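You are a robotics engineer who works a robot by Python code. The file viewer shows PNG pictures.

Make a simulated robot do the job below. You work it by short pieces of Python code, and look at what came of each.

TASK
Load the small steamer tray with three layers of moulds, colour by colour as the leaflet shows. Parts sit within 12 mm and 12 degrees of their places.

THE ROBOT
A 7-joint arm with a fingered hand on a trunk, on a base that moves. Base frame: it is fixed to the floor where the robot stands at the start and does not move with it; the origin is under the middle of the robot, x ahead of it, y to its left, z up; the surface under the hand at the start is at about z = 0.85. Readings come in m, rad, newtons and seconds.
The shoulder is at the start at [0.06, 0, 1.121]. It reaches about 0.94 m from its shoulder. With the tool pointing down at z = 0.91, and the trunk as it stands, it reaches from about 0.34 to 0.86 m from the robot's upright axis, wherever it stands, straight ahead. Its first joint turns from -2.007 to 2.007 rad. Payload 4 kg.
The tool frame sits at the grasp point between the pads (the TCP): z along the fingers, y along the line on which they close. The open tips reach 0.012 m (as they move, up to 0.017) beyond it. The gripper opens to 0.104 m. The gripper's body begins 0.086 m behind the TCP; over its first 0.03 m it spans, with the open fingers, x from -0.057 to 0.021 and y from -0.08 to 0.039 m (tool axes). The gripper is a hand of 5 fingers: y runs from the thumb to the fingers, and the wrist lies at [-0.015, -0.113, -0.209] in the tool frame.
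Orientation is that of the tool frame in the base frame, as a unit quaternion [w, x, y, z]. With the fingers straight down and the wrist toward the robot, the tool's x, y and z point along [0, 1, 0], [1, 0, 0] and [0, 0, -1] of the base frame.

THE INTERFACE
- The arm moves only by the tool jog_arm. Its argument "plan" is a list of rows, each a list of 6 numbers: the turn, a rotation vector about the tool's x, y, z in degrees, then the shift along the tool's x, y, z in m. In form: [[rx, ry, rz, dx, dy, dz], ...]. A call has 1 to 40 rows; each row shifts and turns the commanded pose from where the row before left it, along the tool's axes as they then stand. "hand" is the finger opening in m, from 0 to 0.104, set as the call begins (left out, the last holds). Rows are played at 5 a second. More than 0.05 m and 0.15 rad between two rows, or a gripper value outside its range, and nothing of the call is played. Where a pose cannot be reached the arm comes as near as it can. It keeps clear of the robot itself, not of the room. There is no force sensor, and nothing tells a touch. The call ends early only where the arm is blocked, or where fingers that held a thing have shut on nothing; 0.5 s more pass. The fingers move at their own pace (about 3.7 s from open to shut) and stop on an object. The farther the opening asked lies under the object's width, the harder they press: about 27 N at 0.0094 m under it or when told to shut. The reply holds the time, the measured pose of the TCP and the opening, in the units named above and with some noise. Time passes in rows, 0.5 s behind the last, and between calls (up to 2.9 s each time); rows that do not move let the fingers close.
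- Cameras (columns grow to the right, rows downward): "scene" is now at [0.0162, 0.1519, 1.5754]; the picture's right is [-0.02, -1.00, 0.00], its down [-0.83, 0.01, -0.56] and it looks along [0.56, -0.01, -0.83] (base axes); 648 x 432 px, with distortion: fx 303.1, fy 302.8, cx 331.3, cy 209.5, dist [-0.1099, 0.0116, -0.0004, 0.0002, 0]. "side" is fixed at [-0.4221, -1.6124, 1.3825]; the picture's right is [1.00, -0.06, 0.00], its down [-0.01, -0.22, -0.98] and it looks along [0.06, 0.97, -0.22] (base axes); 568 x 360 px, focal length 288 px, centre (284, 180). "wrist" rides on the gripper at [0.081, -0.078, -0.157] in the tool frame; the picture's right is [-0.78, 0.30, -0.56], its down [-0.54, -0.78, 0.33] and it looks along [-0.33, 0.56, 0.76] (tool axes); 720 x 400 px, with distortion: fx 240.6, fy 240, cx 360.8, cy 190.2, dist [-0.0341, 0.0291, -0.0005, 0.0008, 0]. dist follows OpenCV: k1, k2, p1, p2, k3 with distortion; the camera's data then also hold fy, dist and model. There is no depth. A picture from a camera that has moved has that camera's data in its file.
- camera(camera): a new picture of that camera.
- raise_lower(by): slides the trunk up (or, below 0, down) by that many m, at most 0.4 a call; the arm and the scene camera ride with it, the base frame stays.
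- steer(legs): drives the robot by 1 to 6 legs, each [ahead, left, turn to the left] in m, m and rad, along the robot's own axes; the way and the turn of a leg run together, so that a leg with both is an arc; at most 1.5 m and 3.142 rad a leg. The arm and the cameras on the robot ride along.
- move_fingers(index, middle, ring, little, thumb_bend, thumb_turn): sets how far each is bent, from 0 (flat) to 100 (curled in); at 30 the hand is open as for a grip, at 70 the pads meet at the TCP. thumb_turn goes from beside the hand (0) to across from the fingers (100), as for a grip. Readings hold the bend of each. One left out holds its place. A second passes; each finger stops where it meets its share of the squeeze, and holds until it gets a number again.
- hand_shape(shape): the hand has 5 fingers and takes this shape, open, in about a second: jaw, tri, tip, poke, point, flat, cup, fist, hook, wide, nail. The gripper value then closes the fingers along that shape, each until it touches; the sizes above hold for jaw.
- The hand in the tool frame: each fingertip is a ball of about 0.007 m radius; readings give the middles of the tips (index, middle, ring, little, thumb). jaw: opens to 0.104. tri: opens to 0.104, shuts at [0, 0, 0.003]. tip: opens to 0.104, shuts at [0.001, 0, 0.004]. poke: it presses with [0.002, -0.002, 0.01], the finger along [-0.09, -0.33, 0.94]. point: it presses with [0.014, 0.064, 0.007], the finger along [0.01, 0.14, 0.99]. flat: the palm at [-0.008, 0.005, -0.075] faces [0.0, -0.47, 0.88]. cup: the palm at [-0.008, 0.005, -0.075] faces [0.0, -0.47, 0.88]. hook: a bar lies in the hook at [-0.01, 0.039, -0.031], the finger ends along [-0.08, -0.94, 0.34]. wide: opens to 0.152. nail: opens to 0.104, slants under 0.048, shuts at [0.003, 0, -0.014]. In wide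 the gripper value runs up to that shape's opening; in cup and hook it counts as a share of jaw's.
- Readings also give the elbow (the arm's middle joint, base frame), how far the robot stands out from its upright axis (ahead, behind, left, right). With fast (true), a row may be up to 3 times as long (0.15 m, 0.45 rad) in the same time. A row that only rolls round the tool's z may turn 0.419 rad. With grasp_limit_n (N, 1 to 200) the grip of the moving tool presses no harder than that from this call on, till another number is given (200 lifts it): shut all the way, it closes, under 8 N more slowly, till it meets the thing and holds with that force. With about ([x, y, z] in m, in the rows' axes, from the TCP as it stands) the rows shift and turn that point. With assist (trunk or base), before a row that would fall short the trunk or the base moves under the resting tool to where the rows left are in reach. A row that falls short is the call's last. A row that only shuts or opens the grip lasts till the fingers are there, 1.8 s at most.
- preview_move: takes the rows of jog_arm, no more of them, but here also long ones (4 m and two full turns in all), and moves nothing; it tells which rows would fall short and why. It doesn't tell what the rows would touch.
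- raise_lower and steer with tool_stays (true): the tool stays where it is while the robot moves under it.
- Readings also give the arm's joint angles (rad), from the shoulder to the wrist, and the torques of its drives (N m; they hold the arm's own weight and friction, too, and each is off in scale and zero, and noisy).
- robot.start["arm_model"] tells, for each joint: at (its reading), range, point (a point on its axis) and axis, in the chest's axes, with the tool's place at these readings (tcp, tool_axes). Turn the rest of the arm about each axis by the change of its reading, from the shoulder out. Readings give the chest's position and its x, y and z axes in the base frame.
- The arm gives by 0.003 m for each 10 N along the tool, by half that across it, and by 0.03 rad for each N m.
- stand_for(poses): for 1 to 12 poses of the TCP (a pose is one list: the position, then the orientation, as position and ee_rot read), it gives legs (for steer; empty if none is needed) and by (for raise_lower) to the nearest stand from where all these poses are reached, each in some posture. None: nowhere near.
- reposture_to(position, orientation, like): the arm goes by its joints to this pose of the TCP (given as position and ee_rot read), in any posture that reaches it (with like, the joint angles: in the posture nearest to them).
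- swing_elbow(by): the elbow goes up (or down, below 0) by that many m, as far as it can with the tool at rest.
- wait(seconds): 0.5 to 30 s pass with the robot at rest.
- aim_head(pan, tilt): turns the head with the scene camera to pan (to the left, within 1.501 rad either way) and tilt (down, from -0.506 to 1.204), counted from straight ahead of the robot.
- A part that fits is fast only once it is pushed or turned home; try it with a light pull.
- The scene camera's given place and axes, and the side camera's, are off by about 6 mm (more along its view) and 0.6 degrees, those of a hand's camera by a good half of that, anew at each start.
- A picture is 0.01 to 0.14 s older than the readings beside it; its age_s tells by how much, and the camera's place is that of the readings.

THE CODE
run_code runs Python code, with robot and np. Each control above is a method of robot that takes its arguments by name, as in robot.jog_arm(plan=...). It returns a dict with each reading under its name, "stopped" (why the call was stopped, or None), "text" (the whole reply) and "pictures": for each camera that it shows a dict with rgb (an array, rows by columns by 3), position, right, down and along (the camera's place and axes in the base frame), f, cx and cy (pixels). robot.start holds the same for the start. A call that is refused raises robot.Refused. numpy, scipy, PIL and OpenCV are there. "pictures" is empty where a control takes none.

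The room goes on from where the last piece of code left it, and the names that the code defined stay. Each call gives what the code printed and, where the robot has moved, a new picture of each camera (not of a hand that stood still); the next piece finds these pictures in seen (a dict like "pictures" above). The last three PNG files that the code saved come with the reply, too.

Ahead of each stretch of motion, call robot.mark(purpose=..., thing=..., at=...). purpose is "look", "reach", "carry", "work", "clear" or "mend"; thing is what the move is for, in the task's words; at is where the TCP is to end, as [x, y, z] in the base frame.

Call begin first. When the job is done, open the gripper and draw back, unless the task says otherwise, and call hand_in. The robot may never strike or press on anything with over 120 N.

Request:
begin()

```text
The code runs in /workdir/runs/start0.
time: 0.0
position: [0.5237, -0.1517, 1.1317]
ee_rot: [0.0, 0.707, 0.707, 0.0]
gripper_width: 0.1039
shape: jaw
bend: [30.0, 30.0, 30.0, 30.0, 30.0, 97.0]
fingertips: [[0.0063, 0.058, 0.0027], [-0.0113, 0.0592, 0.0043], [-0.0283, 0.0584, 0.0004], [-0.0432, 0.0568, -0.0186], [-0.0001, -0.0588, 0.0019]]
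joint angles: [0.264, 0.175, -0.204, 1.765, 0.501, 0.67, -0.766]
joint torques: [0.02, -10.45, 0.09, -7.2, 0.42, -0.62, 0.14]
elbow: [0.1201, -0.0149, 1.4638]
trunk travel left (down, up): [-0.701, 0.289]
robot x, y, heading: [-0.0015, 0.0004, -0.003]
stands out: [0.6, 0.276, 0.276, 0.276]
chest position: [0.0014, -0.0004, 1.1215]
chest axes: [[1.0, 0.0, -0.001], [0.0, 1.0, -0.0002], [0.001, 0.0002, 1.0]]
head pan, tilt: [-0.016, 0.974]
at 0 s; pictures: scene, wrist, side
```

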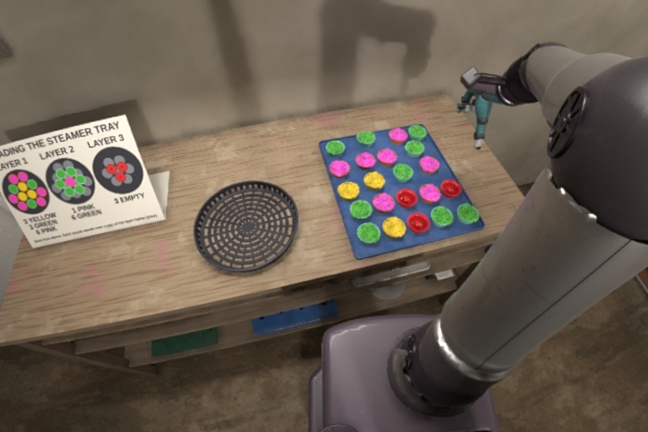

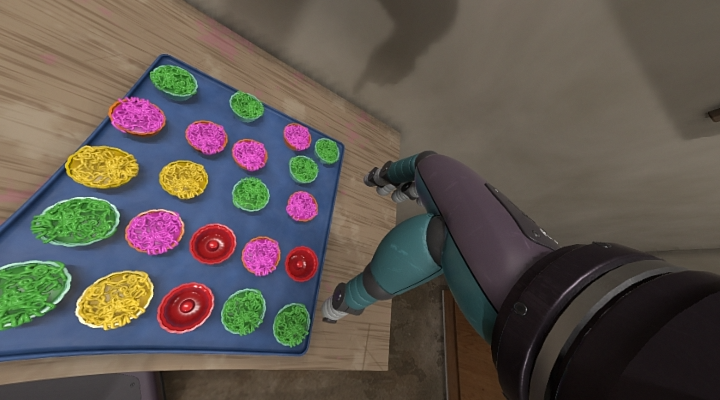

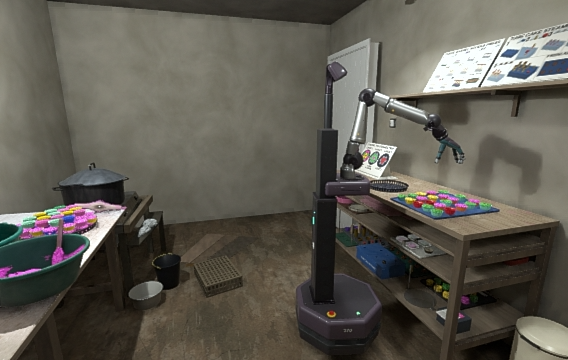

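```python
import cv2, numpy as np
from PIL import Image
S=robot.start
print(S.keys())
for k,v in S['pictures'].items():
    print(k,{a:(b if a!='rgb' else b.shape) for a,b in v.items()})
print(S['arm_model'])
def crop(p,x0,y0,x1,y1,s,name):
    im=p['rgb'] if isinstance(p,dict) else p
    c=cv2.resize(np.ascontiguousarray(im[y0:y1,x0:x1]),None,fx=s,fy=s,interpolation=cv2.INTER_CUBIC)
    Image.fromarray(c).save(name)
P=S['pictures']
crop(P['scene'],0,100,180,260,6,'a.png')
crop(P['scene'],180,110,500,290,4,'b.png')
crop(P['wrist'],0,40,400,380,3,'c.png')
```

```text
dict_keys(['stopped', 'text', 'time', 'position', 'ee_rot', 'gripper_width', 'shape', 'bend', 'fingertips', 'joint angles', 'joint torques', 'elbow', 'trunk travel left (down, up)', 'robot x, y, heading', 'stands out', 'chest position', 'chest axes', 'head pan, tilt', 'pictures', 'arm_model'])
scene {'position': array([0.0162, 0.1519, 1.5754]), 'right': array([-1.630e-02, -9.999e-01,  2.000e-04]), 'down': array([-0.8273,  0.0134, -0.5616]), 'along': array([ 0.5616, -0.0094, -0.8274]), 'f': 303.1, 'cx': 331.3, 'cy': 209.5, 'fy': 302.8, 'dist': array([-0.1099,  0.0116, -0.0004,  0.0002,  0.    ]), 'model': 'radial', 'age_s': 0.104, 'rgb': (432, 648, 3)}
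wrist {'position': array([ 0.4472, -0.0705,  1.2902]), 'right': array([ 0.2962, -0.7755,  0.5576]), 'down': array([-0.7767, -0.5354, -0.3319]), 'along': array([ 0.5559, -0.3348, -0.7608]), 'f': 240.6, 'cx': 360.8, 'cy': 190.2, 'fy': 240.0, 'dist': array([-0.0341,  0.0291, -0.0005,  0.0008,  0.    ]), 'model': 'radial', 'age_s': 0.099, 'rgb': (400, 720, 3)}
side {'position': array([-0.4221, -1.6124,  1.3825]), 'right': array([ 0.9983, -0.0585,  0.    ]), 'down': array([-0.0128, -0.219 , -0.9757]), 'along': array([ 0.057 ,  0.974 , -0.2193]), 'f': 288.2, 'cx': 284.0, 'cy': 180.0, 'age_s': 0.125, 'rgb': (360, 568, 3)}
{'at': [0.26372, 0.17506, -0.20455, 1.76383, 0.50039, 0.67021, -0.7655], 'range': [[-1.95477, 1.95477], [-0.31416, 2.70526], [-2.56563, 2.56563], [0.03491, 2.6529], [-2.86234, 2.86234], [-2.00713, 2.00713], [-3.00197, 3.00197]], 'point': [[0.059, -0.0002, -0.0998], [0.0589, -0.0003, 0.0002], [0.0764, -0.005, 0.1036], [0.1174, -0.0162, 0.3449], [0.2103, -0.0644, 0.3051], [0.4078, -0.1668, 0.2204], [0.45, -0.1668, 0.1646]], 'axis': [[0.001, 0.0002, -1.0], [0.2606, 0.9654, 0.0005], [0.1672, -0.0456, 0.9849], [0.4484, 0.8932, -0.0347], [0.8297, -0.4303, -0.3556], [0.5529, 0.721, 0.4176], [0.6026, 0.0001, -0.7981]], 'slides': [False, False, False, False, False, False, False], 'tcp': [0.5214, -0.1518, 0.0113], 'tool_axes': [[0.0, 1.0, 0.0001], [1.0, 0.0, 0.001], [0.001, 0.0001, -1.0]]}
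at 0 s; pictures: a.png, b.png, c.png
```

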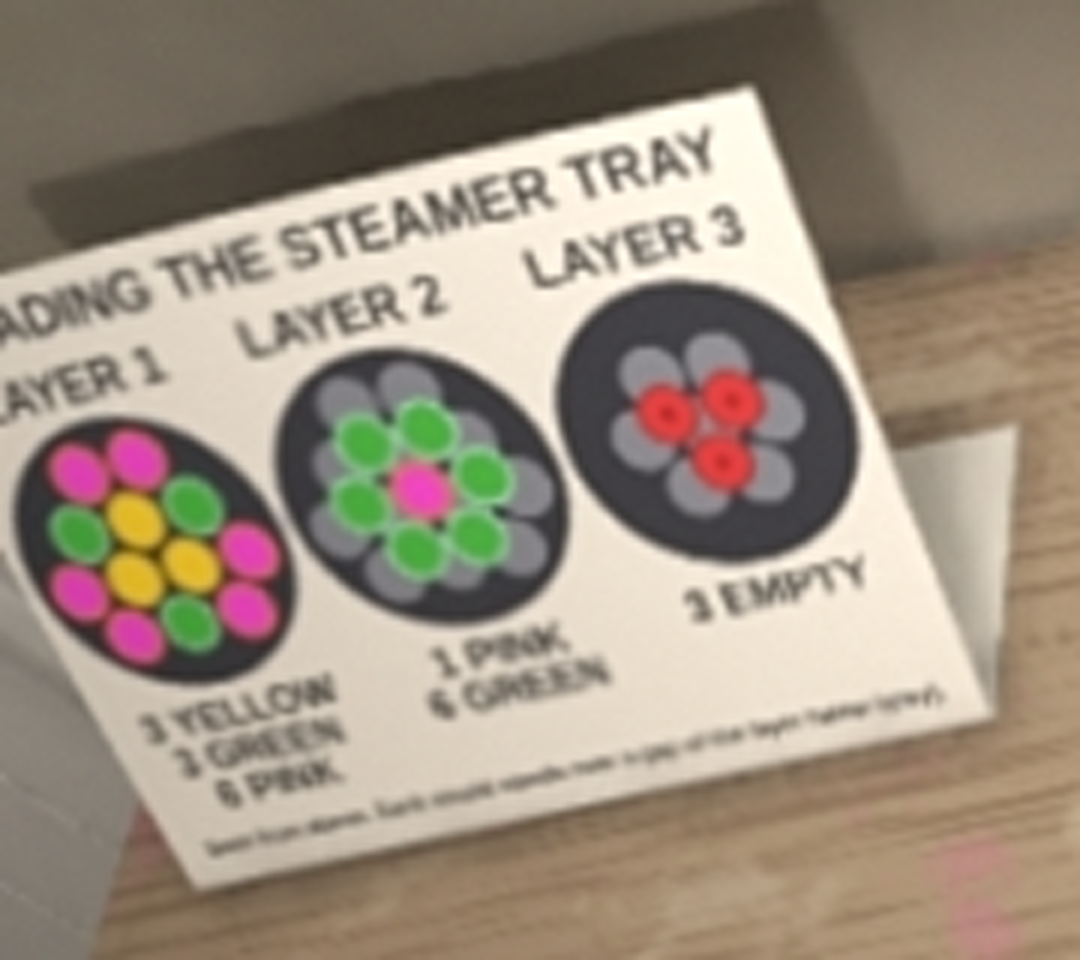

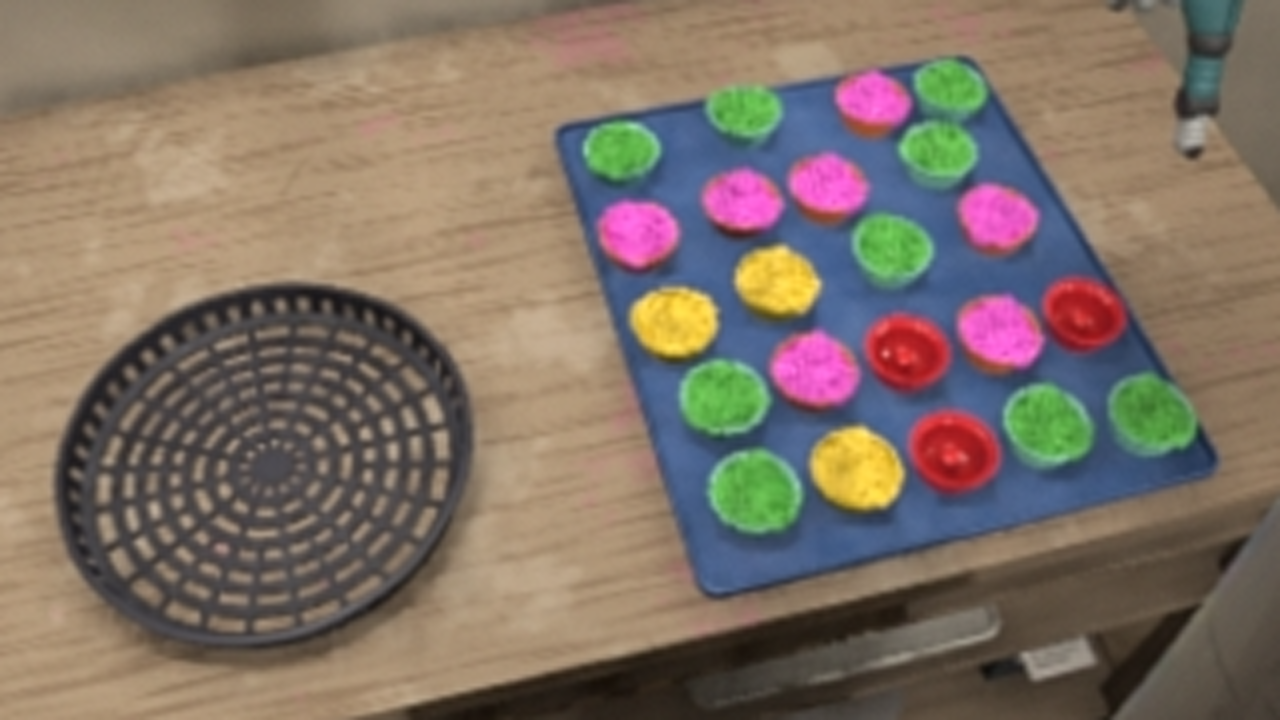

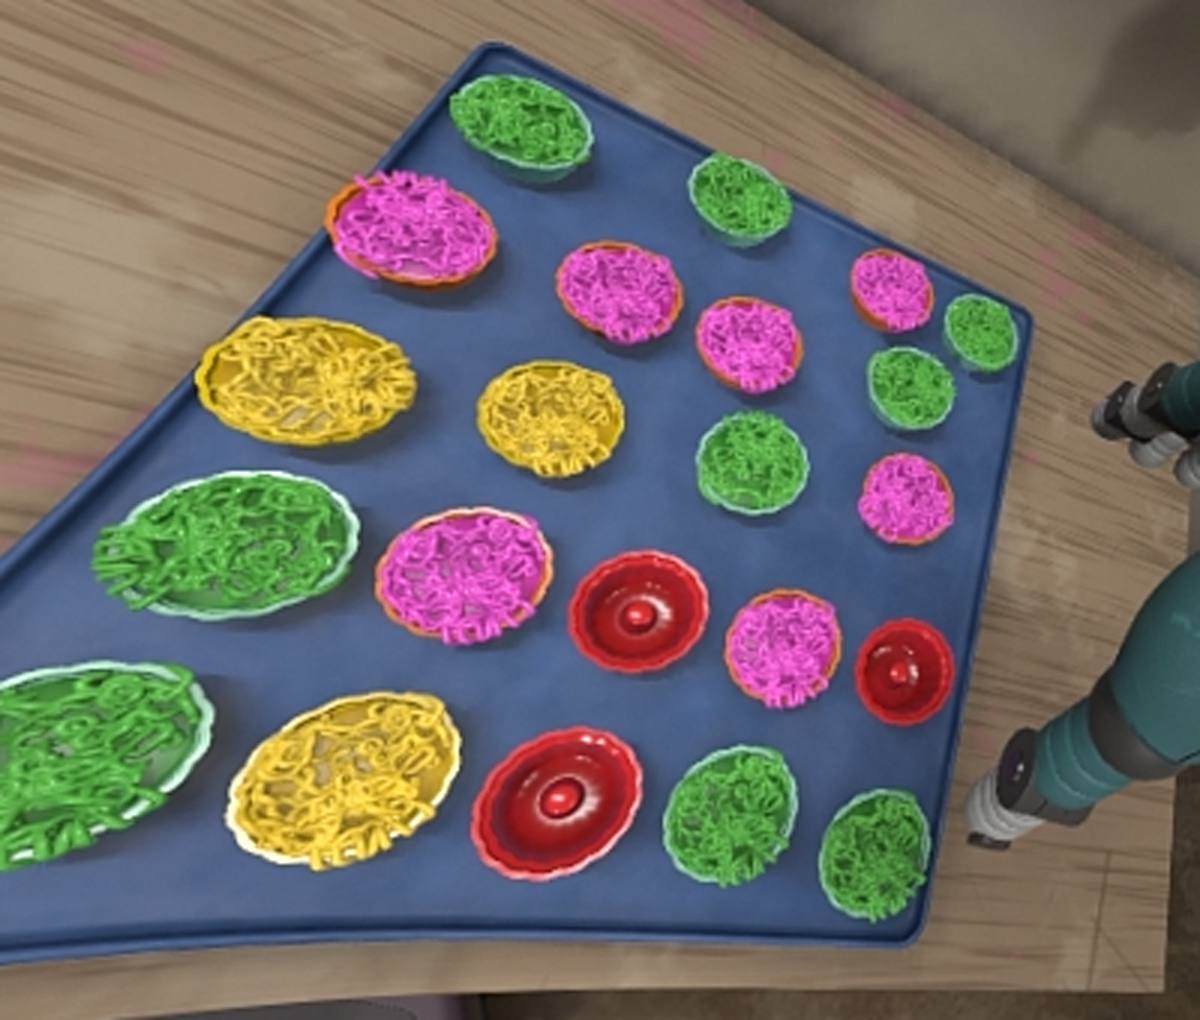

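```python
def snap(cam,n=6):
    ps=[robot.camera(camera=cam)['pictures'][cam] for _ in range(n)]
    p=dict(ps[-1]); p['rgb']=np.clip(np.mean([q['rgb'].astype(float) for q in ps],0)+.5,0,255).astype(np.uint8)
    for k in ['position','right','down','along']: p[k]=np.mean([q[k] for q in ps],0)
    return p
sc0=snap('scene'); wr0=snap('wrist'); sd0=snap('side',3)
robot.mark(purpose='look',thing='leaflet',at=[0.5237,-0.1517,1.1317])
r=robot.aim_head(pan=0.55,tilt=0.8)
print(r['text'])
sc1=snap('scene',8)
print({a:b for a,b in sc1.items() if a!='rgb'})
crop(sc1,0,0,648,432,2,'a.png')
```

```text
time: 1.4
position: [0.5239, -0.1514, 1.1321]
ee_rot: [0.0, 0.707, 0.707, 0.0]
gripper_width: 0.1039
shape: jaw
bend: [30.0, 30.0, 30.0, 30.0, 30.0, 97.0]
fingertips: [[0.0063, 0.058, 0.0027], [-0.0113, 0.0592, 0.0043], [-0.0283, 0.0584, 0.0004], [-0.0432, 0.0568, -0.0186], [-0.0001, -0.0588, 0.0019]]
joint angles: [0.262, 0.175, -0.204, 1.763, 0.497, 0.672, -0.763]
joint torques: [-0.09, -10.65, 0.0, -7.31, 0.41, -0.58, 0.16]
elbow: [0.1201, -0.0149, 1.4638]
trunk travel left (down, up): [-0.701, 0.289]
robot x, y, heading: [-0.0015, 0.0004, -0.003]
stands out: [0.6, 0.276, 0.28, 0.276]
chest position: [0.0014, -0.0004, 1.1215]
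chest axes: [[1.0, 0.0, -0.001], [0.0, 1.0, -0.0002], [0.001, 0.0002, 1.0]]
head pan, tilt: [0.55, 0.799]
{'position': array([0.0139, 0.1975, 1.5893]), 'right': array([ 5.230e-01, -8.523e-01, -3.000e-04]), 'down': array([-0.6118, -0.3752, -0.6964]), 'along': array([ 0.5934,  0.3644, -0.7176]), 'f': 303.1, 'cx': 331.3, 'cy': 209.5, 'fy': 302.8, 'dist': array([-0.1099,  0.0116, -0.0004,  0.0002,  0.    ]), 'model': 'radial', 'age_s': 0.117}
at 1 s; pictures: scene, wrist, side, a.png
```

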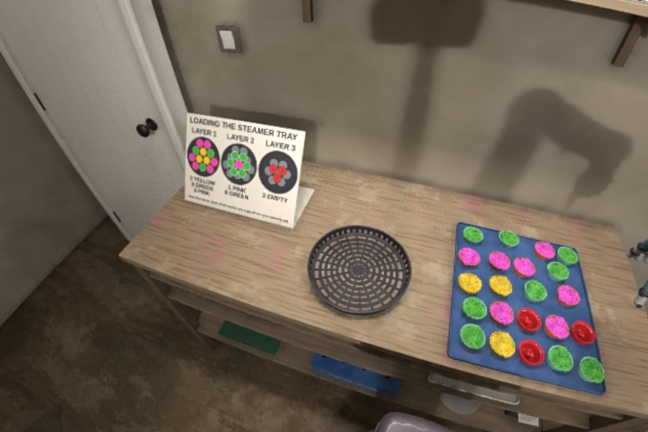

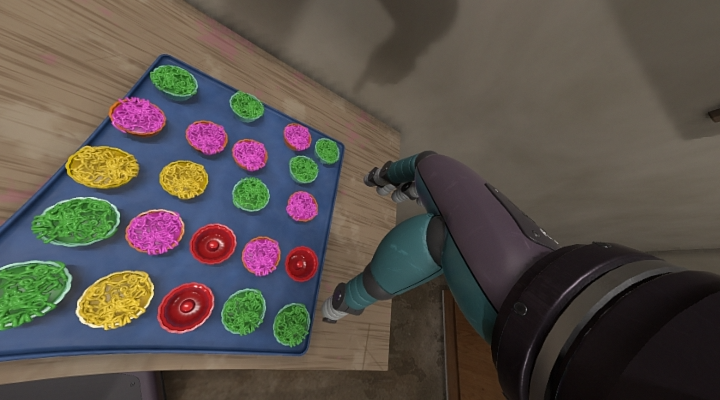

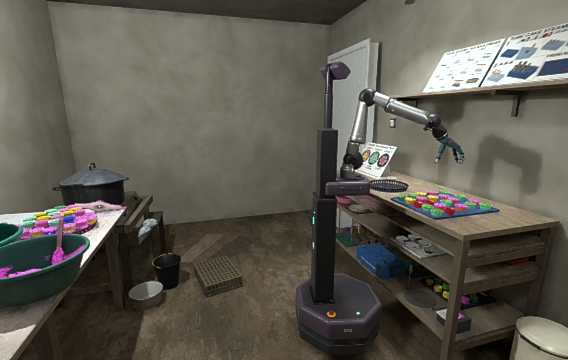

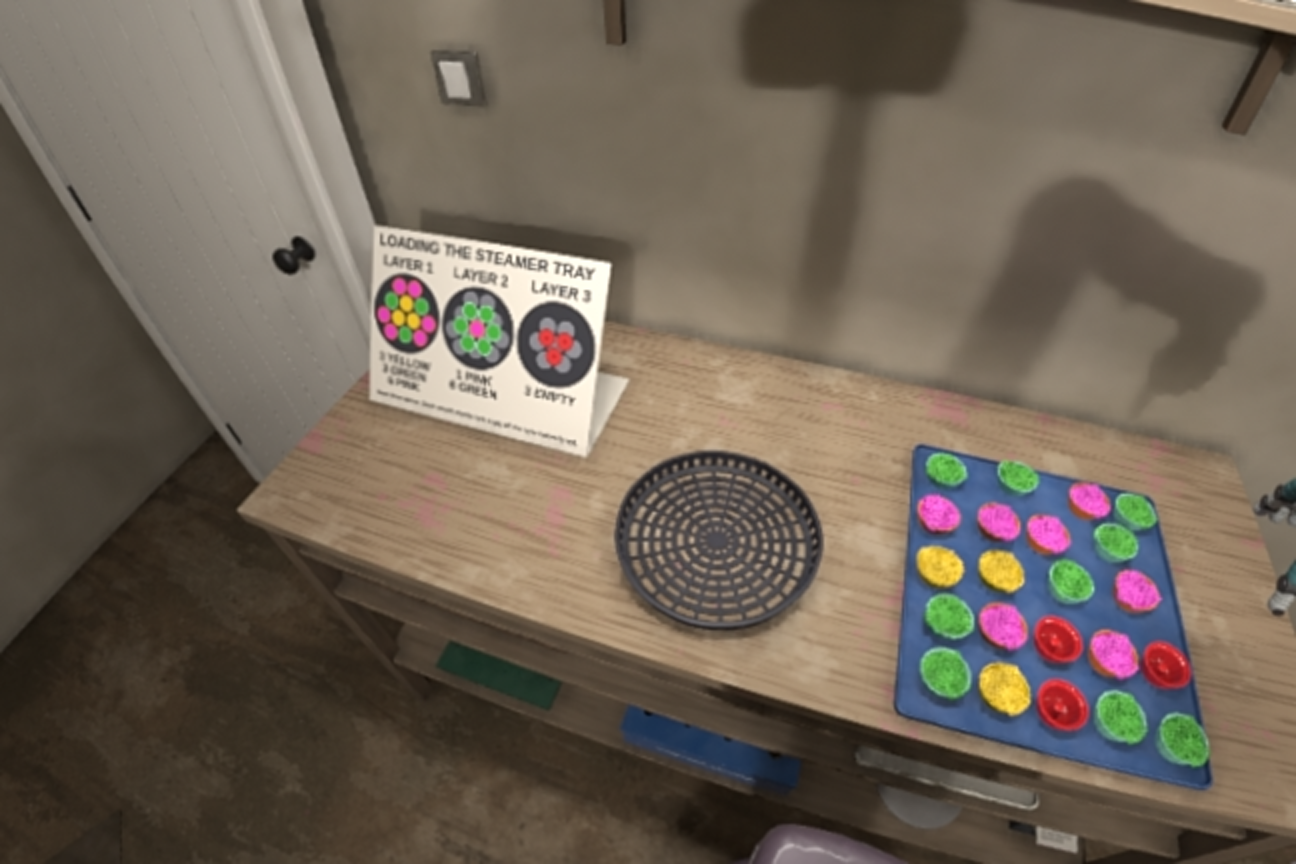

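```python
from scipy.spatial.transform import Rotation as Rot
from scipy.optimize import least_squares, minimize
def KD(p):
    return np.array([[p['f'],0,p['cx']],[0,p.get('fy',p['f']),p['cy']],[0,0,1.]]), np.array(p.get('dist',np.zeros(5)),float)
def Rc(p):
    R=np.array([p['right'],p['down'],p['along']],float); u,_,vt=np.linalg.svd(R); return u@vt
def proj(p,X):
    X=np.asarray(X,float); sh=X.shape[:-1]
    c=(X.reshape(-1,3)-p['position'])@Rc(p).T
    K,D=KD(p); x=c[:,0]/c[:,2]; y=c[:,1]/c[:,2]; r2=x*x+y*y
    f=1+D[0]*r2+D[1]*r2**2+D[4]*r2**3
    xd=x*f+2*D[2]*x*y+D[3]*(r2+2*x*x); yd=y*f+D[2]*(r2+2*y*y)+2*D[3]*x*y
    o=np.stack([K[0,0]*xd+K[0,2],K[1,1]*yd+K[1,2]],-1); o[c[:,2]<=0]=-1e4
    return o.reshape(sh+(2,))
def ray(p,uv):
    K,D=KD(p); uv=np.asarray(uv,float).reshape(-1,1,2)
    n=cv2.undistortPointsIter(uv,K,D,None,None,(3,100,1e-10)).reshape(-1,2)
    d=np.c_[n,np.ones(len(n))]@Rc(p); return d/np.linalg.norm(d,axis=1)[:,None]
def onz(p,uv,z):
    d=ray(p,uv); t=(z-p['position'][2])/d[:,2]; return p['position']+d*t[:,None]
def tri(obs):
    A=np.zeros((3,3));b=np.zeros(3)
    for p,uv in obs:
        d=ray(p,uv)[0];M=np.eye(3)-np.outer(d,d);A+=M;b+=M@p['position']
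    X=np.linalg.solve(A,b); return X,[np.round(proj(p,X)-uv,1) for p,uv in obs]
def ortho(p,z,x0,x1,y0,y1,res=0.0005):
    xs=np.arange(x1,x0,-res); ys=np.arange(y1,y0,-res)
    X,Y=np.meshgrid(xs,ys,indexing='ij'); uv=proj(p,np.stack([X,Y,np.full_like(X,z)],-1)).astype(np.float32)
    return cv2.remap(p['rgb'],uv[...,0],uv[...,1],cv2.INTER_CUBIC)
def save(a,n): Image.fromarray(a).save(n)
# leaflet
c=np.array([[375,225],[611,262],[586,456],[369,398]])/2-.25
bl,br=onz(sc1,c[[3,2]],0.85)
print(bl,br,np.linalg.norm(bl-br))
e=(br-bl)/np.linalg.norm(br-bl)
d=ray(sc1,c[:2]); o=sc1['position']
tl=o+d[0]*((bl-o)@e)/(d[0]@e); tr=o+d[1]*((br-o)@e)/(d[1]@e)
print(tl,tr)
f=least_squares(lambda v: np.r_[(proj(sc1,np.array([bl+v,br+v]))-c[:2]).ravel(),100*v@e],[.1,.1,.2]); v=f.x; print(v,np.linalg.norm(v),f.fun)
W=np.linalg.norm(br-bl);H=np.linalg.norm(v)
a,b=np.meshgrid(np.linspace(0,1,1300),np.linspace(1,0,int(1300*H/W)))
G=bl+a[...,None]*(br-bl)+b[...,None]*v
for p,n in((sc1,'a.png'),(sc0,'b.png')):
    uv=proj(p,G).astype(np.float32); im=cv2.remap(p['rgb'],uv[...,0],uv[...,1],cv2.INTER_LANCZOS4); save(im,n)
save(np.vstack([ortho(p,0.88,.3,.85,-.3,.6,0.00075) for p in (sc0,wr0)]),'c.png')
```

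```text
[0.39296327 1.05522182 0.85      ] [0.49054939 0.63580885 0.85      ] 0.43061617287861703
[0.54246091 1.0900059  1.11362651] [0.63781535 0.67007368 1.11812304]
[0.15159451 0.03745362 0.2635648 ] 0.30634958911340393 [-0.00210474 -0.43029317  0.05020258  0.38843599 -0.21248922]
at 1 s; pictures: a.png, b.png, c.png
```

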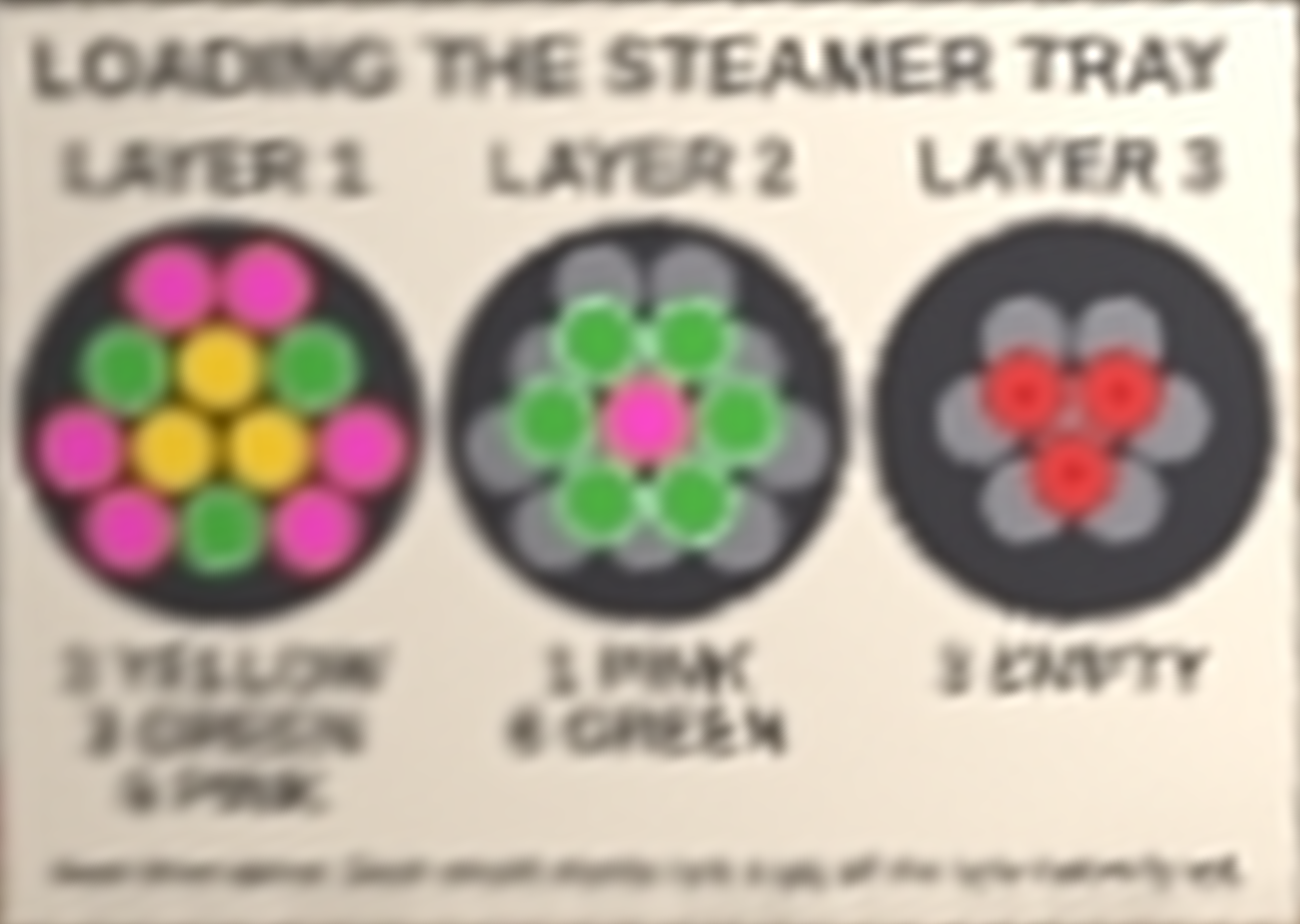

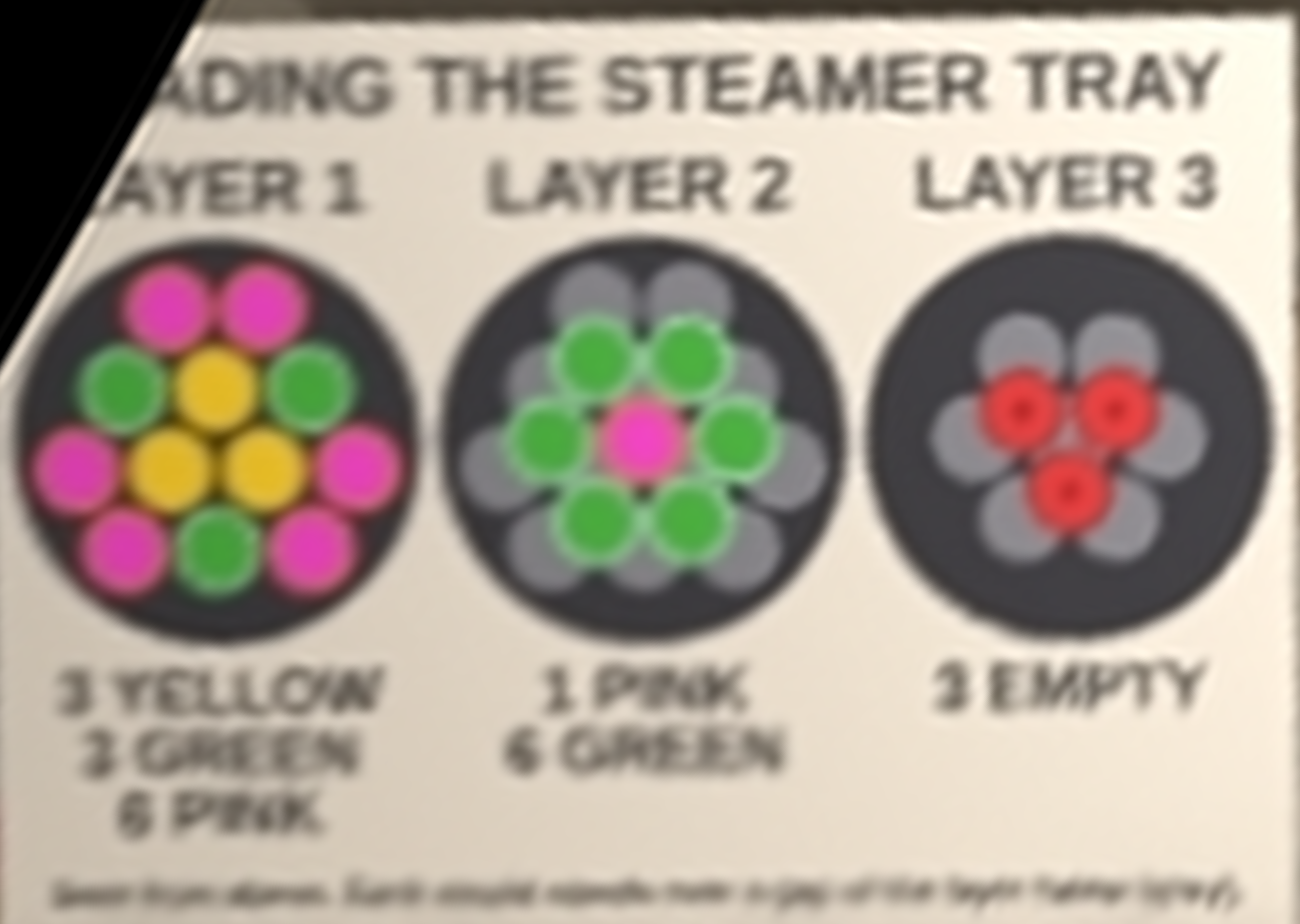

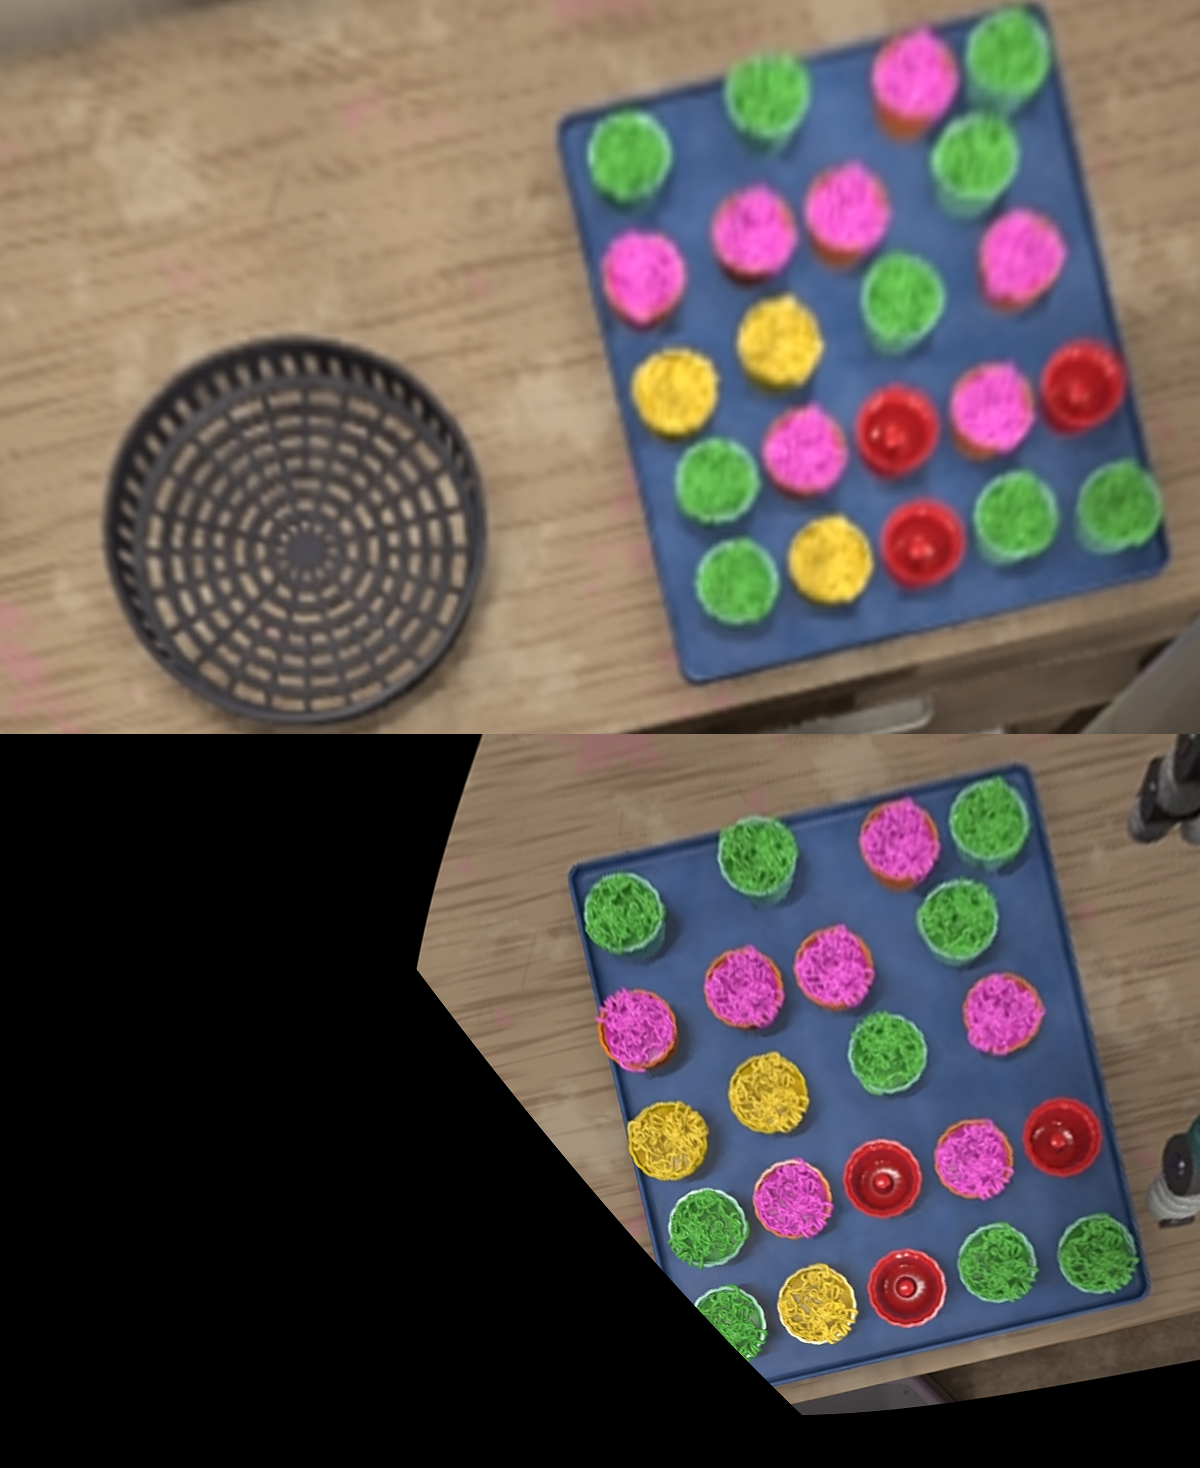

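```python
AM=S['arm_model']; q0=np.array(AM['at']); QR=np.array(AM['range'])
APT=np.array(AM['point']); AAX=np.array(AM['axis']); AAX/=np.linalg.norm(AAX,axis=1)[:,None]
chest=np.array(S['chest position'])
def rod(a,t):
    K=np.array([[0,-a[2],a[1]],[a[2],0,-a[0]],[-a[1],a[0],0]]); return np.eye(3)+np.sin(t)*K+(1-np.cos(t))*K@K
def fk(q,full=False):
    R=np.eye(3);t=np.zeros(3);pts=[];axs=[]
    for i in range(7):
        pts.append(R@APT[i]+t+chest);axs.append(R@AAX[i])
        Ri=rod(AAX[i],q[i]-q0[i]); t=t+R@(APT[i]-Ri@APT[i]); R=R@Ri
    o=(R@np.array(AM['tcp'])+t+chest, R@np.array(AM['tool_axes']).T)
    return o+(np.array(pts),np.array(axs)) if full else o
R0=np.array([[0,1,0],[1,0,0],[0,0,-1.]]).T
def Ryaw(d): return Rot.from_euler('z',d,degrees=True).as_matrix()@R0
def ik(p,R,q):
    q=np.clip(q,QR[:,0]+1e-3,QR[:,1]-1e-3)
    def f(x):
        a,b=fk(x); return np.r_[a-p,0.3*Rot.from_matrix(b@R.T).as_rotvec(),0.002*(x-q)]
    s=least_squares(f,q,bounds=(QR[:,0],QR[:,1]),max_nfev=40); return s.x,np.linalg.norm(s.fun[:6])
for p in [(0.45,0.375,0.885),(0.36,0.35,0.885),(0.42,0,0.885),(0.58,0.02,0.885),(0.79,-0.14,0.885),(0.72,0.13,0.885),(0.46,-0.22,0.885)]:
    ok=[]
    az=int(np.degrees(np.arctan2(p[1],p[0]))/15)*15
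    qa,_=ik(np.array(p),Ryaw(az),q0)
    for sg in(1,-1):
        q=qa.copy()
        for y in range(az,az+sg*200,sg*15):
            q,e=ik(np.array(p),Ryaw(y),q)
            if e>1e-3: break
            ok.append(y)
    print(p,min(ok),max(ok),np.round(qa,2))
crop(sd0,350,120,520,230,7,'a.png')
crop(sc0,440,50,540,160,8,'b.png')
crop(wr0,130,40,360,200,5,'c.png')
```

```text
(0.45, 0.375, 0.885) -135 225 [-1.    0.74 -0.26  1.82  0.85 -0.03 -0.51]
(0.36, 0.35, 0.885) -165 225 [-0.85  0.61  0.1   2.09  1.05 -0.33 -0.73]
(0.42, 0, 0.885) -195 195 [ 0.37  0.5   0.33  2.42  0.2  -0.4  -0.34]
(0.58, 0.02, 0.885) -195 195 [ 0.07  0.69  0.11  1.9   0.57 -0.11 -0.6 ]
(0.79, -0.14, 0.885) -75 45 [ 0.18  1.19 -0.16  0.86  0.56  0.51 -0.6 ]
(0.72, 0.13, 0.885) -90 90 [-0.46  1.02 -0.43  1.29  0.6   0.28 -0.18]
(0.46, -0.22, 0.885) -210 180 [ 1.05  0.67  0.5   2.08  0.18 -0.15 -0.66]
at 1 s; pictures: a.png, b.png, c.png
```

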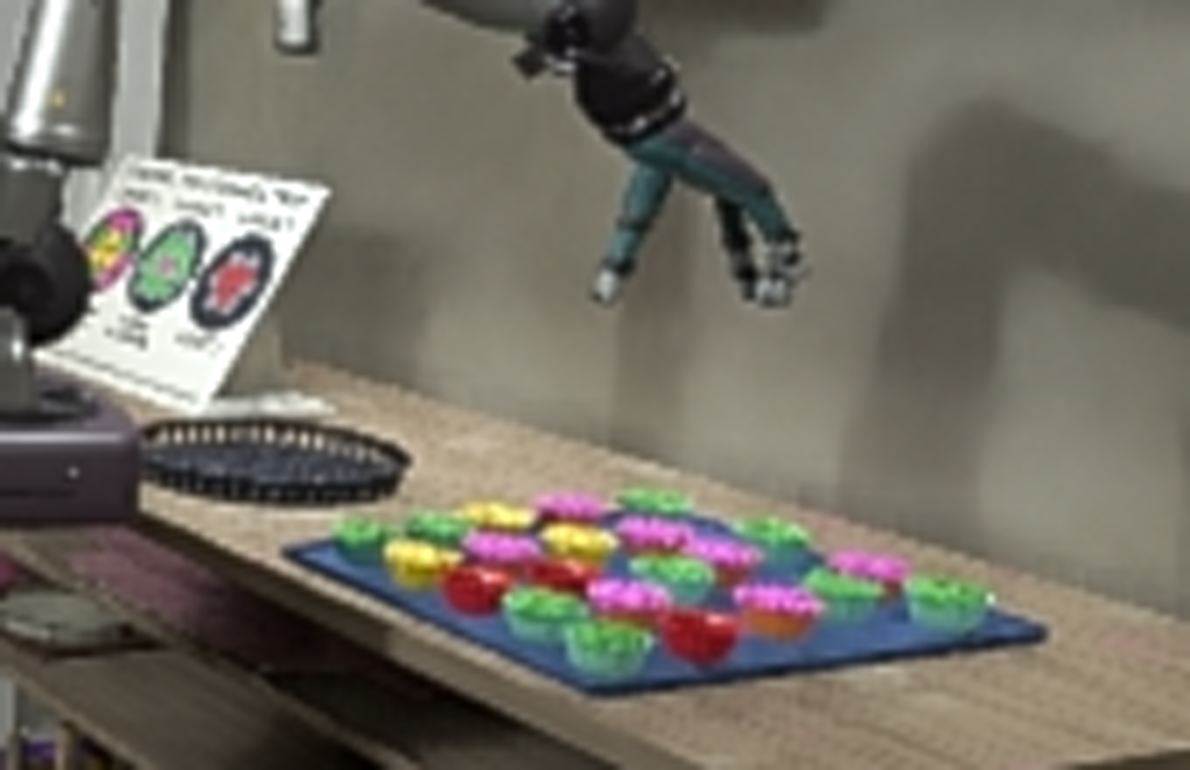

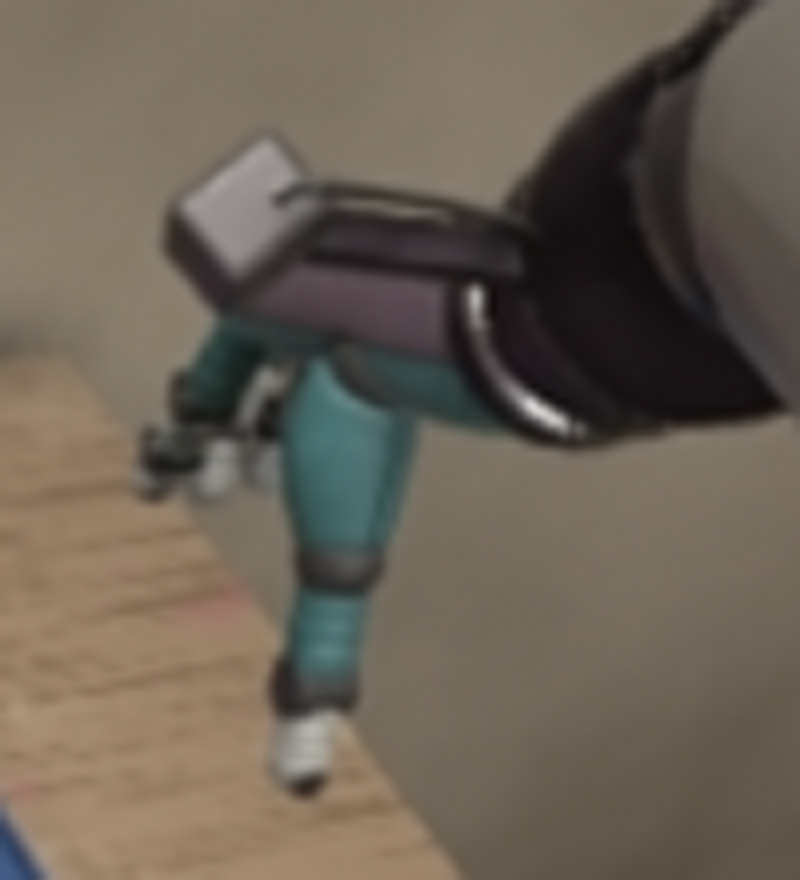

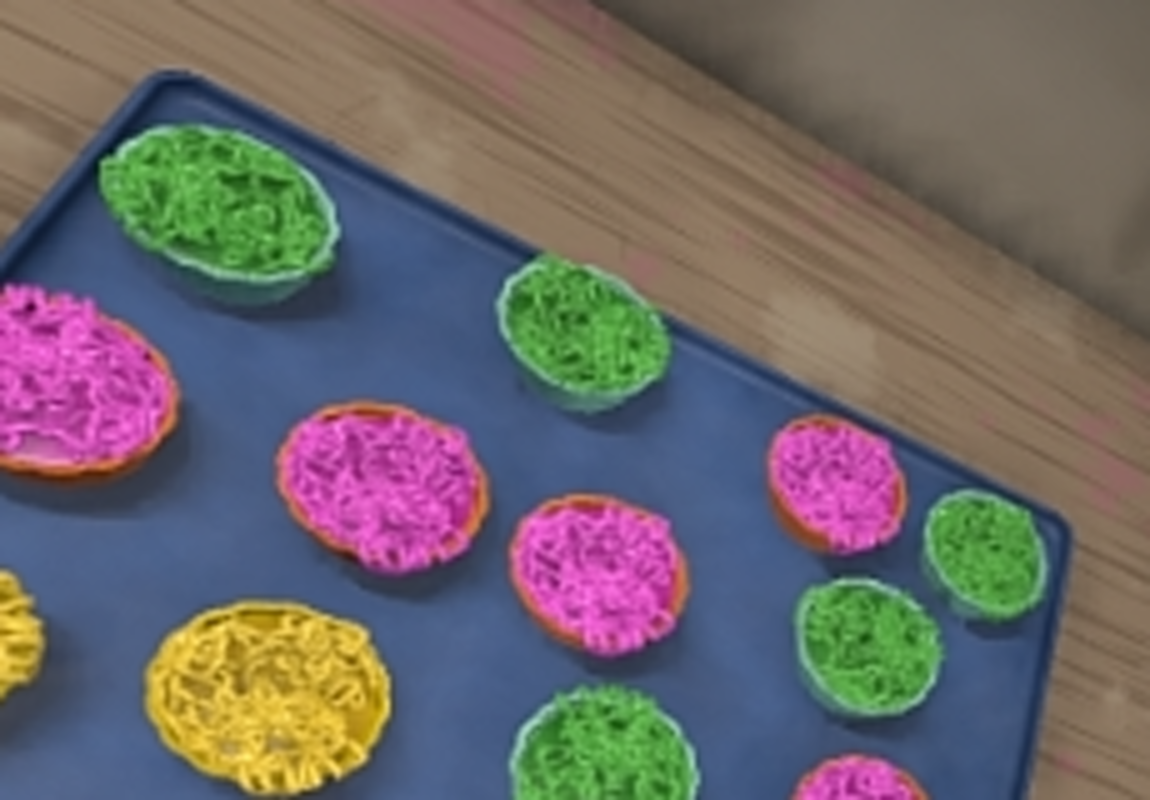

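```python
def quatR(q): return Rot.from_quat([q[1],q[2],q[3],q[0]]).as_matrix()
class St: pass
C=St(); C.p=np.array([0.5238,-0.1516,1.1319]); C.R=R0.copy(); C.r=r
LOG=[]
def yaw_of(R): return np.degrees(np.arctan2(R[1,1],R[0,1]))
def rows_for(poses,p=None,R=None):
    p=C.p if p is None else p; R=C.R if R is None else R; rows=[]
    for pn,Rn in poses:
        rows.append([float(x) for x in np.r_[Rot.from_matrix(R.T@Rn).as_rotvec(degrees=True),R.T@(np.array(pn)-p)]]); p=np.array(pn);R=Rn
    return rows
def line(p1,R1,step=0.03,ang=6,p=None,R=None,nmin=1):
    p=C.p if p is None else np.array(p); R=C.R if R is None else R; p1=np.array(p1,float)
    rv=Rot.from_matrix(R1@R.T).as_rotvec()
    n=int(max(nmin,np.ceil(1.4*np.linalg.norm(p1-p)/step),np.ceil(1.4*np.degrees(np.linalg.norm(rv))/ang)))
    out=[]
    for i in range(1,n+1):
        t=i/n; s=0.25*t+0.75*(3*t*t-2*t**3); out.append((p+(p1-p)*s,Rot.from_rotvec(rv*s).as_matrix()@R))
    return out
def report(r):
    Rm=quatR(r['ee_rot'])
    print('t',r['time'],'stop',r['stopped'],'pos',r['position'],'err mm',np.round((np.array(r['position'])-C.p)*1e3,1),'rot err',np.round(Rot.from_matrix(Rm@C.R.T).as_rotvec(degrees=True),2),'yaw',round(yaw_of(Rm),1),'w',r['gripper_width'],'bend',r['bend'])
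def play(poses,quiet=False,**kw):
    r=robot.jog_arm(plan=rows_for(poses),**kw); C.p,C.R=np.array(poses[-1][0]),poses[-1][1]; C.r=r
    LOG.append({k:v for k,v in r.items() if k!='pictures'})
    if not quiet: report(r)
    if r['stopped']: print(r['text']); raise RuntimeError('stopped')
    return r
robot.mark(purpose='reach',thing='yellow mould',at=[0.58,0.024,0.88])
r=robot.hand_shape(shape='tri'); print(r['text'])
r=play(line([0.56,-0.02,1.04],Ryaw(-15)),hand=0.08); print(r['text'])
wr1=snap('wrist'); sc2=snap('scene')
```

```text
time: 2.3
position: [0.5238, -0.1514, 1.1321]
ee_rot: [0.0, 0.707, 0.707, 0.0]
gripper_width: 0.1023
shape: tri
bend: [31.0, 30.0, 92.0, 93.0, 30.0, 97.0]
fingertips: [[0.0073, 0.0578, 0.0027], [-0.0087, 0.0597, 0.0038], [-0.0248, -0.0069, -0.0515], [-0.0369, -0.0088, -0.0561], [-0.0001, -0.0588, 0.0019]]
joint angles: [0.262, 0.175, -0.204, 1.763, 0.497, 0.672, -0.761]
joint torques: [0.03, -10.72, 0.07, -7.12, 0.4, -0.56, 0.15]
elbow: [0.1201, -0.0149, 1.4638]
trunk travel left (down, up): [-0.701, 0.289]
robot x, y, heading: [-0.0015, 0.0004, -0.003]
stands out: [0.6, 0.276, 0.28, 0.276]
chest position: [0.0014, -0.0004, 1.1215]
chest axes: [[1.0, 0.0, -0.001], [0.0, 1.0, -0.0003], [0.001, 0.0003, 1.0]]
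head pan, tilt: [0.55, 0.799]
t 5.1 stop None pos [0.5581, -0.0199, 1.0403] err mm [-1.9  0.1  0.3] rot err [ 0.07 -0.09  0.3 ] yaw -14.7 w 0.0804 bend [39.0, 40.0, 95.0, 96.0, 39.0, 99.0]
time: 5.1
position: [0.5581, -0.0199, 1.0403]
ee_rot: [0.0, 0.792, 0.611, 0.001]
gripper_width: 0.0804
shape: tri
bend: [39.0, 40.0, 95.0, 96.0, 39.0, 99.0]
fingertips: [[0.008, 0.0466, 0.0036], [-0.0095, 0.047, 0.0042], [-0.0251, -0.0061, -0.0552], [-0.0356, -0.0083, -0.0625], [0.0004, -0.0472, 0.0032]]
joint angles: [-0.354, 0.316, -0.436, 1.911, -0.023, 0.309, 0.258]
joint torques: [0.42, -11.73, -0.95, -6.14, -0.05, -0.84, 0.09]
elbow: [0.1602, 0.0374, 1.454]
joints allow a turn about the tool's z of: [2.967, -3.491]
trunk travel left (down, up): [-0.701, 0.289]
robot x, y, heading: [-0.0015, 0.0004, -0.003]
stands out: [0.628, 0.276, 0.281, 0.276]
chest position: [0.0016, 0.0001, 1.1215]
chest axes: [[1.0, 0.0, -0.0011], [0.0, 1.0, -0.0007], [0.0011, 0.0007, 1.0]]
head pan, tilt: [0.55, 0.799]
at 5 s; pictures: scene, wrist, side
```

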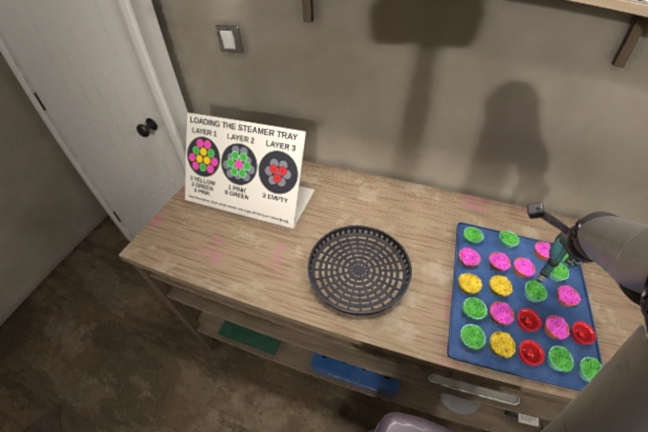

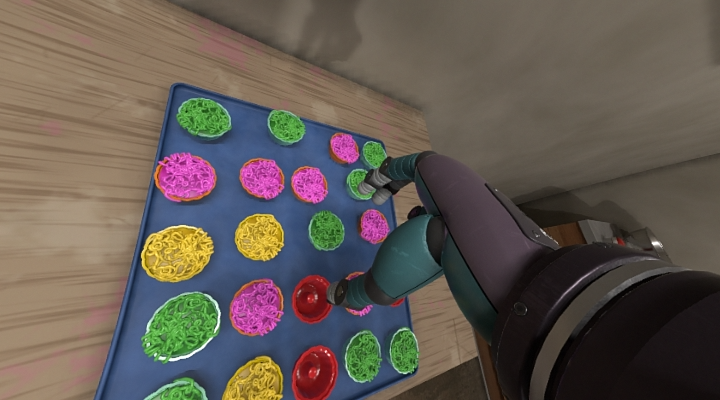

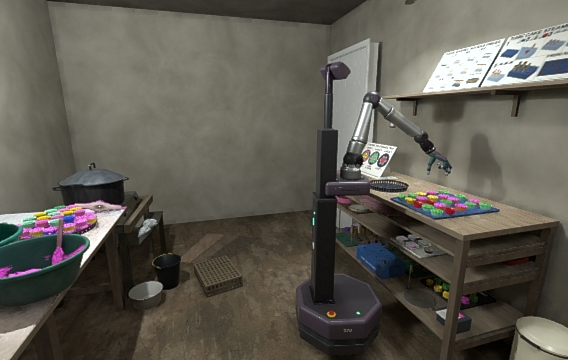

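```python
sift=cv2.SIFT_create(nfeatures=6000,contrastThreshold=0.01)
def feats(p,z=0.865,box=(.25,.95,-.35,.65),res=0.0007):
    im=ortho(p,z,*box,res); g=cv2.cvtColor(im,cv2.COLOR_RGB2GRAY)
    k,d=sift.detectAndCompute(g,cv2.erode((g>3).astype(np.uint8),np.ones((9,9))))
    pt=np.array([a.pt for a in k])-0.25; X=np.c_[box[1]-pt[:,1]*res,box[3]-pt[:,0]*res,np.full(len(pt),z)]
    return X,proj(p,X),d
def match(fa,fb,maxd=0.03):
    m=cv2.BFMatcher().knnMatch(fa[2],fb[2],k=2)
    ij=np.array([(a.queryIdx,a.trainIdx) for a,b in m if a.distance<0.75*b.distance and np.linalg.norm(fa[0][a.queryIdx]-fb[0][a.trainIdx])<maxd])
    if len(ij)==0: return np.zeros((0,2)),np.zeros((0,2))
    return fa[1][ij[:,0]],fb[1][ij[:,1]]
def tri2(pa,ua,pb,ub):
    a=ray(pa,ua);b=ray(pb,ub);w=pb['position']-pa['position'];n=np.cross(a,b);nn=(n*n).sum(1)
    s=(np.cross(w,b)*n).sum(1)/nn;t=(np.cross(w,a)*n).sum(1)/nn
    return (pa['position']+a*s[:,None]+pb['position']+b*t[:,None])/2,(n@w)/np.sqrt(nn)
f0,f1=feats(wr0),feats(wr1)
ua,ub=match(f0,f1); X,e=tri2(wr0,ua,wr1,ub); print(len(X),np.median(e),np.std(e))
hsv=cv2.cvtColor(wr1['rgb'],cv2.COLOR_RGB2HSV)[ub[:,1].round().astype(int).clip(0,399),ub[:,0].round().astype(int).clip(0,719)]
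wood=(hsv[:,0]<20)&(hsv[:,1]<110)
print('wood',wood.sum(),np.percentile(X[wood,2],[10,25,50,75,90])); print('other',np.percentile(X[~wood,2],[10,25,50,75,90]))
save(np.hstack([ortho(p,0.875,.35,.85,-.3,.2,0.0007) for p in (wr0,wr1)]),'a.png')
crop(wr1,300,140,460,330,6,'b.png')
Rm=quatR(r['ee_rot']); print((proj(wr1,np.array(r['position'])+np.array(r['fingertips'])@Rm.T)-[300,140]+.5)*6)
```

```text
225 0.0024634027485439225 0.0016922749594971253
wood 105 [0.83905718 0.84449396 0.84760641 0.85104409 0.86144749]
other [0.87999394 0.88107756 0.88217065 0.88363472 0.88469382]
[[384.96865255 280.79098506]
 [470.80356376 340.79227098]
 [791.54312072 633.52447794]
 [910.07117323 686.24967233]
 [205.86011974 930.35938204]]
at 5 s; pictures: a.png, b.png
```

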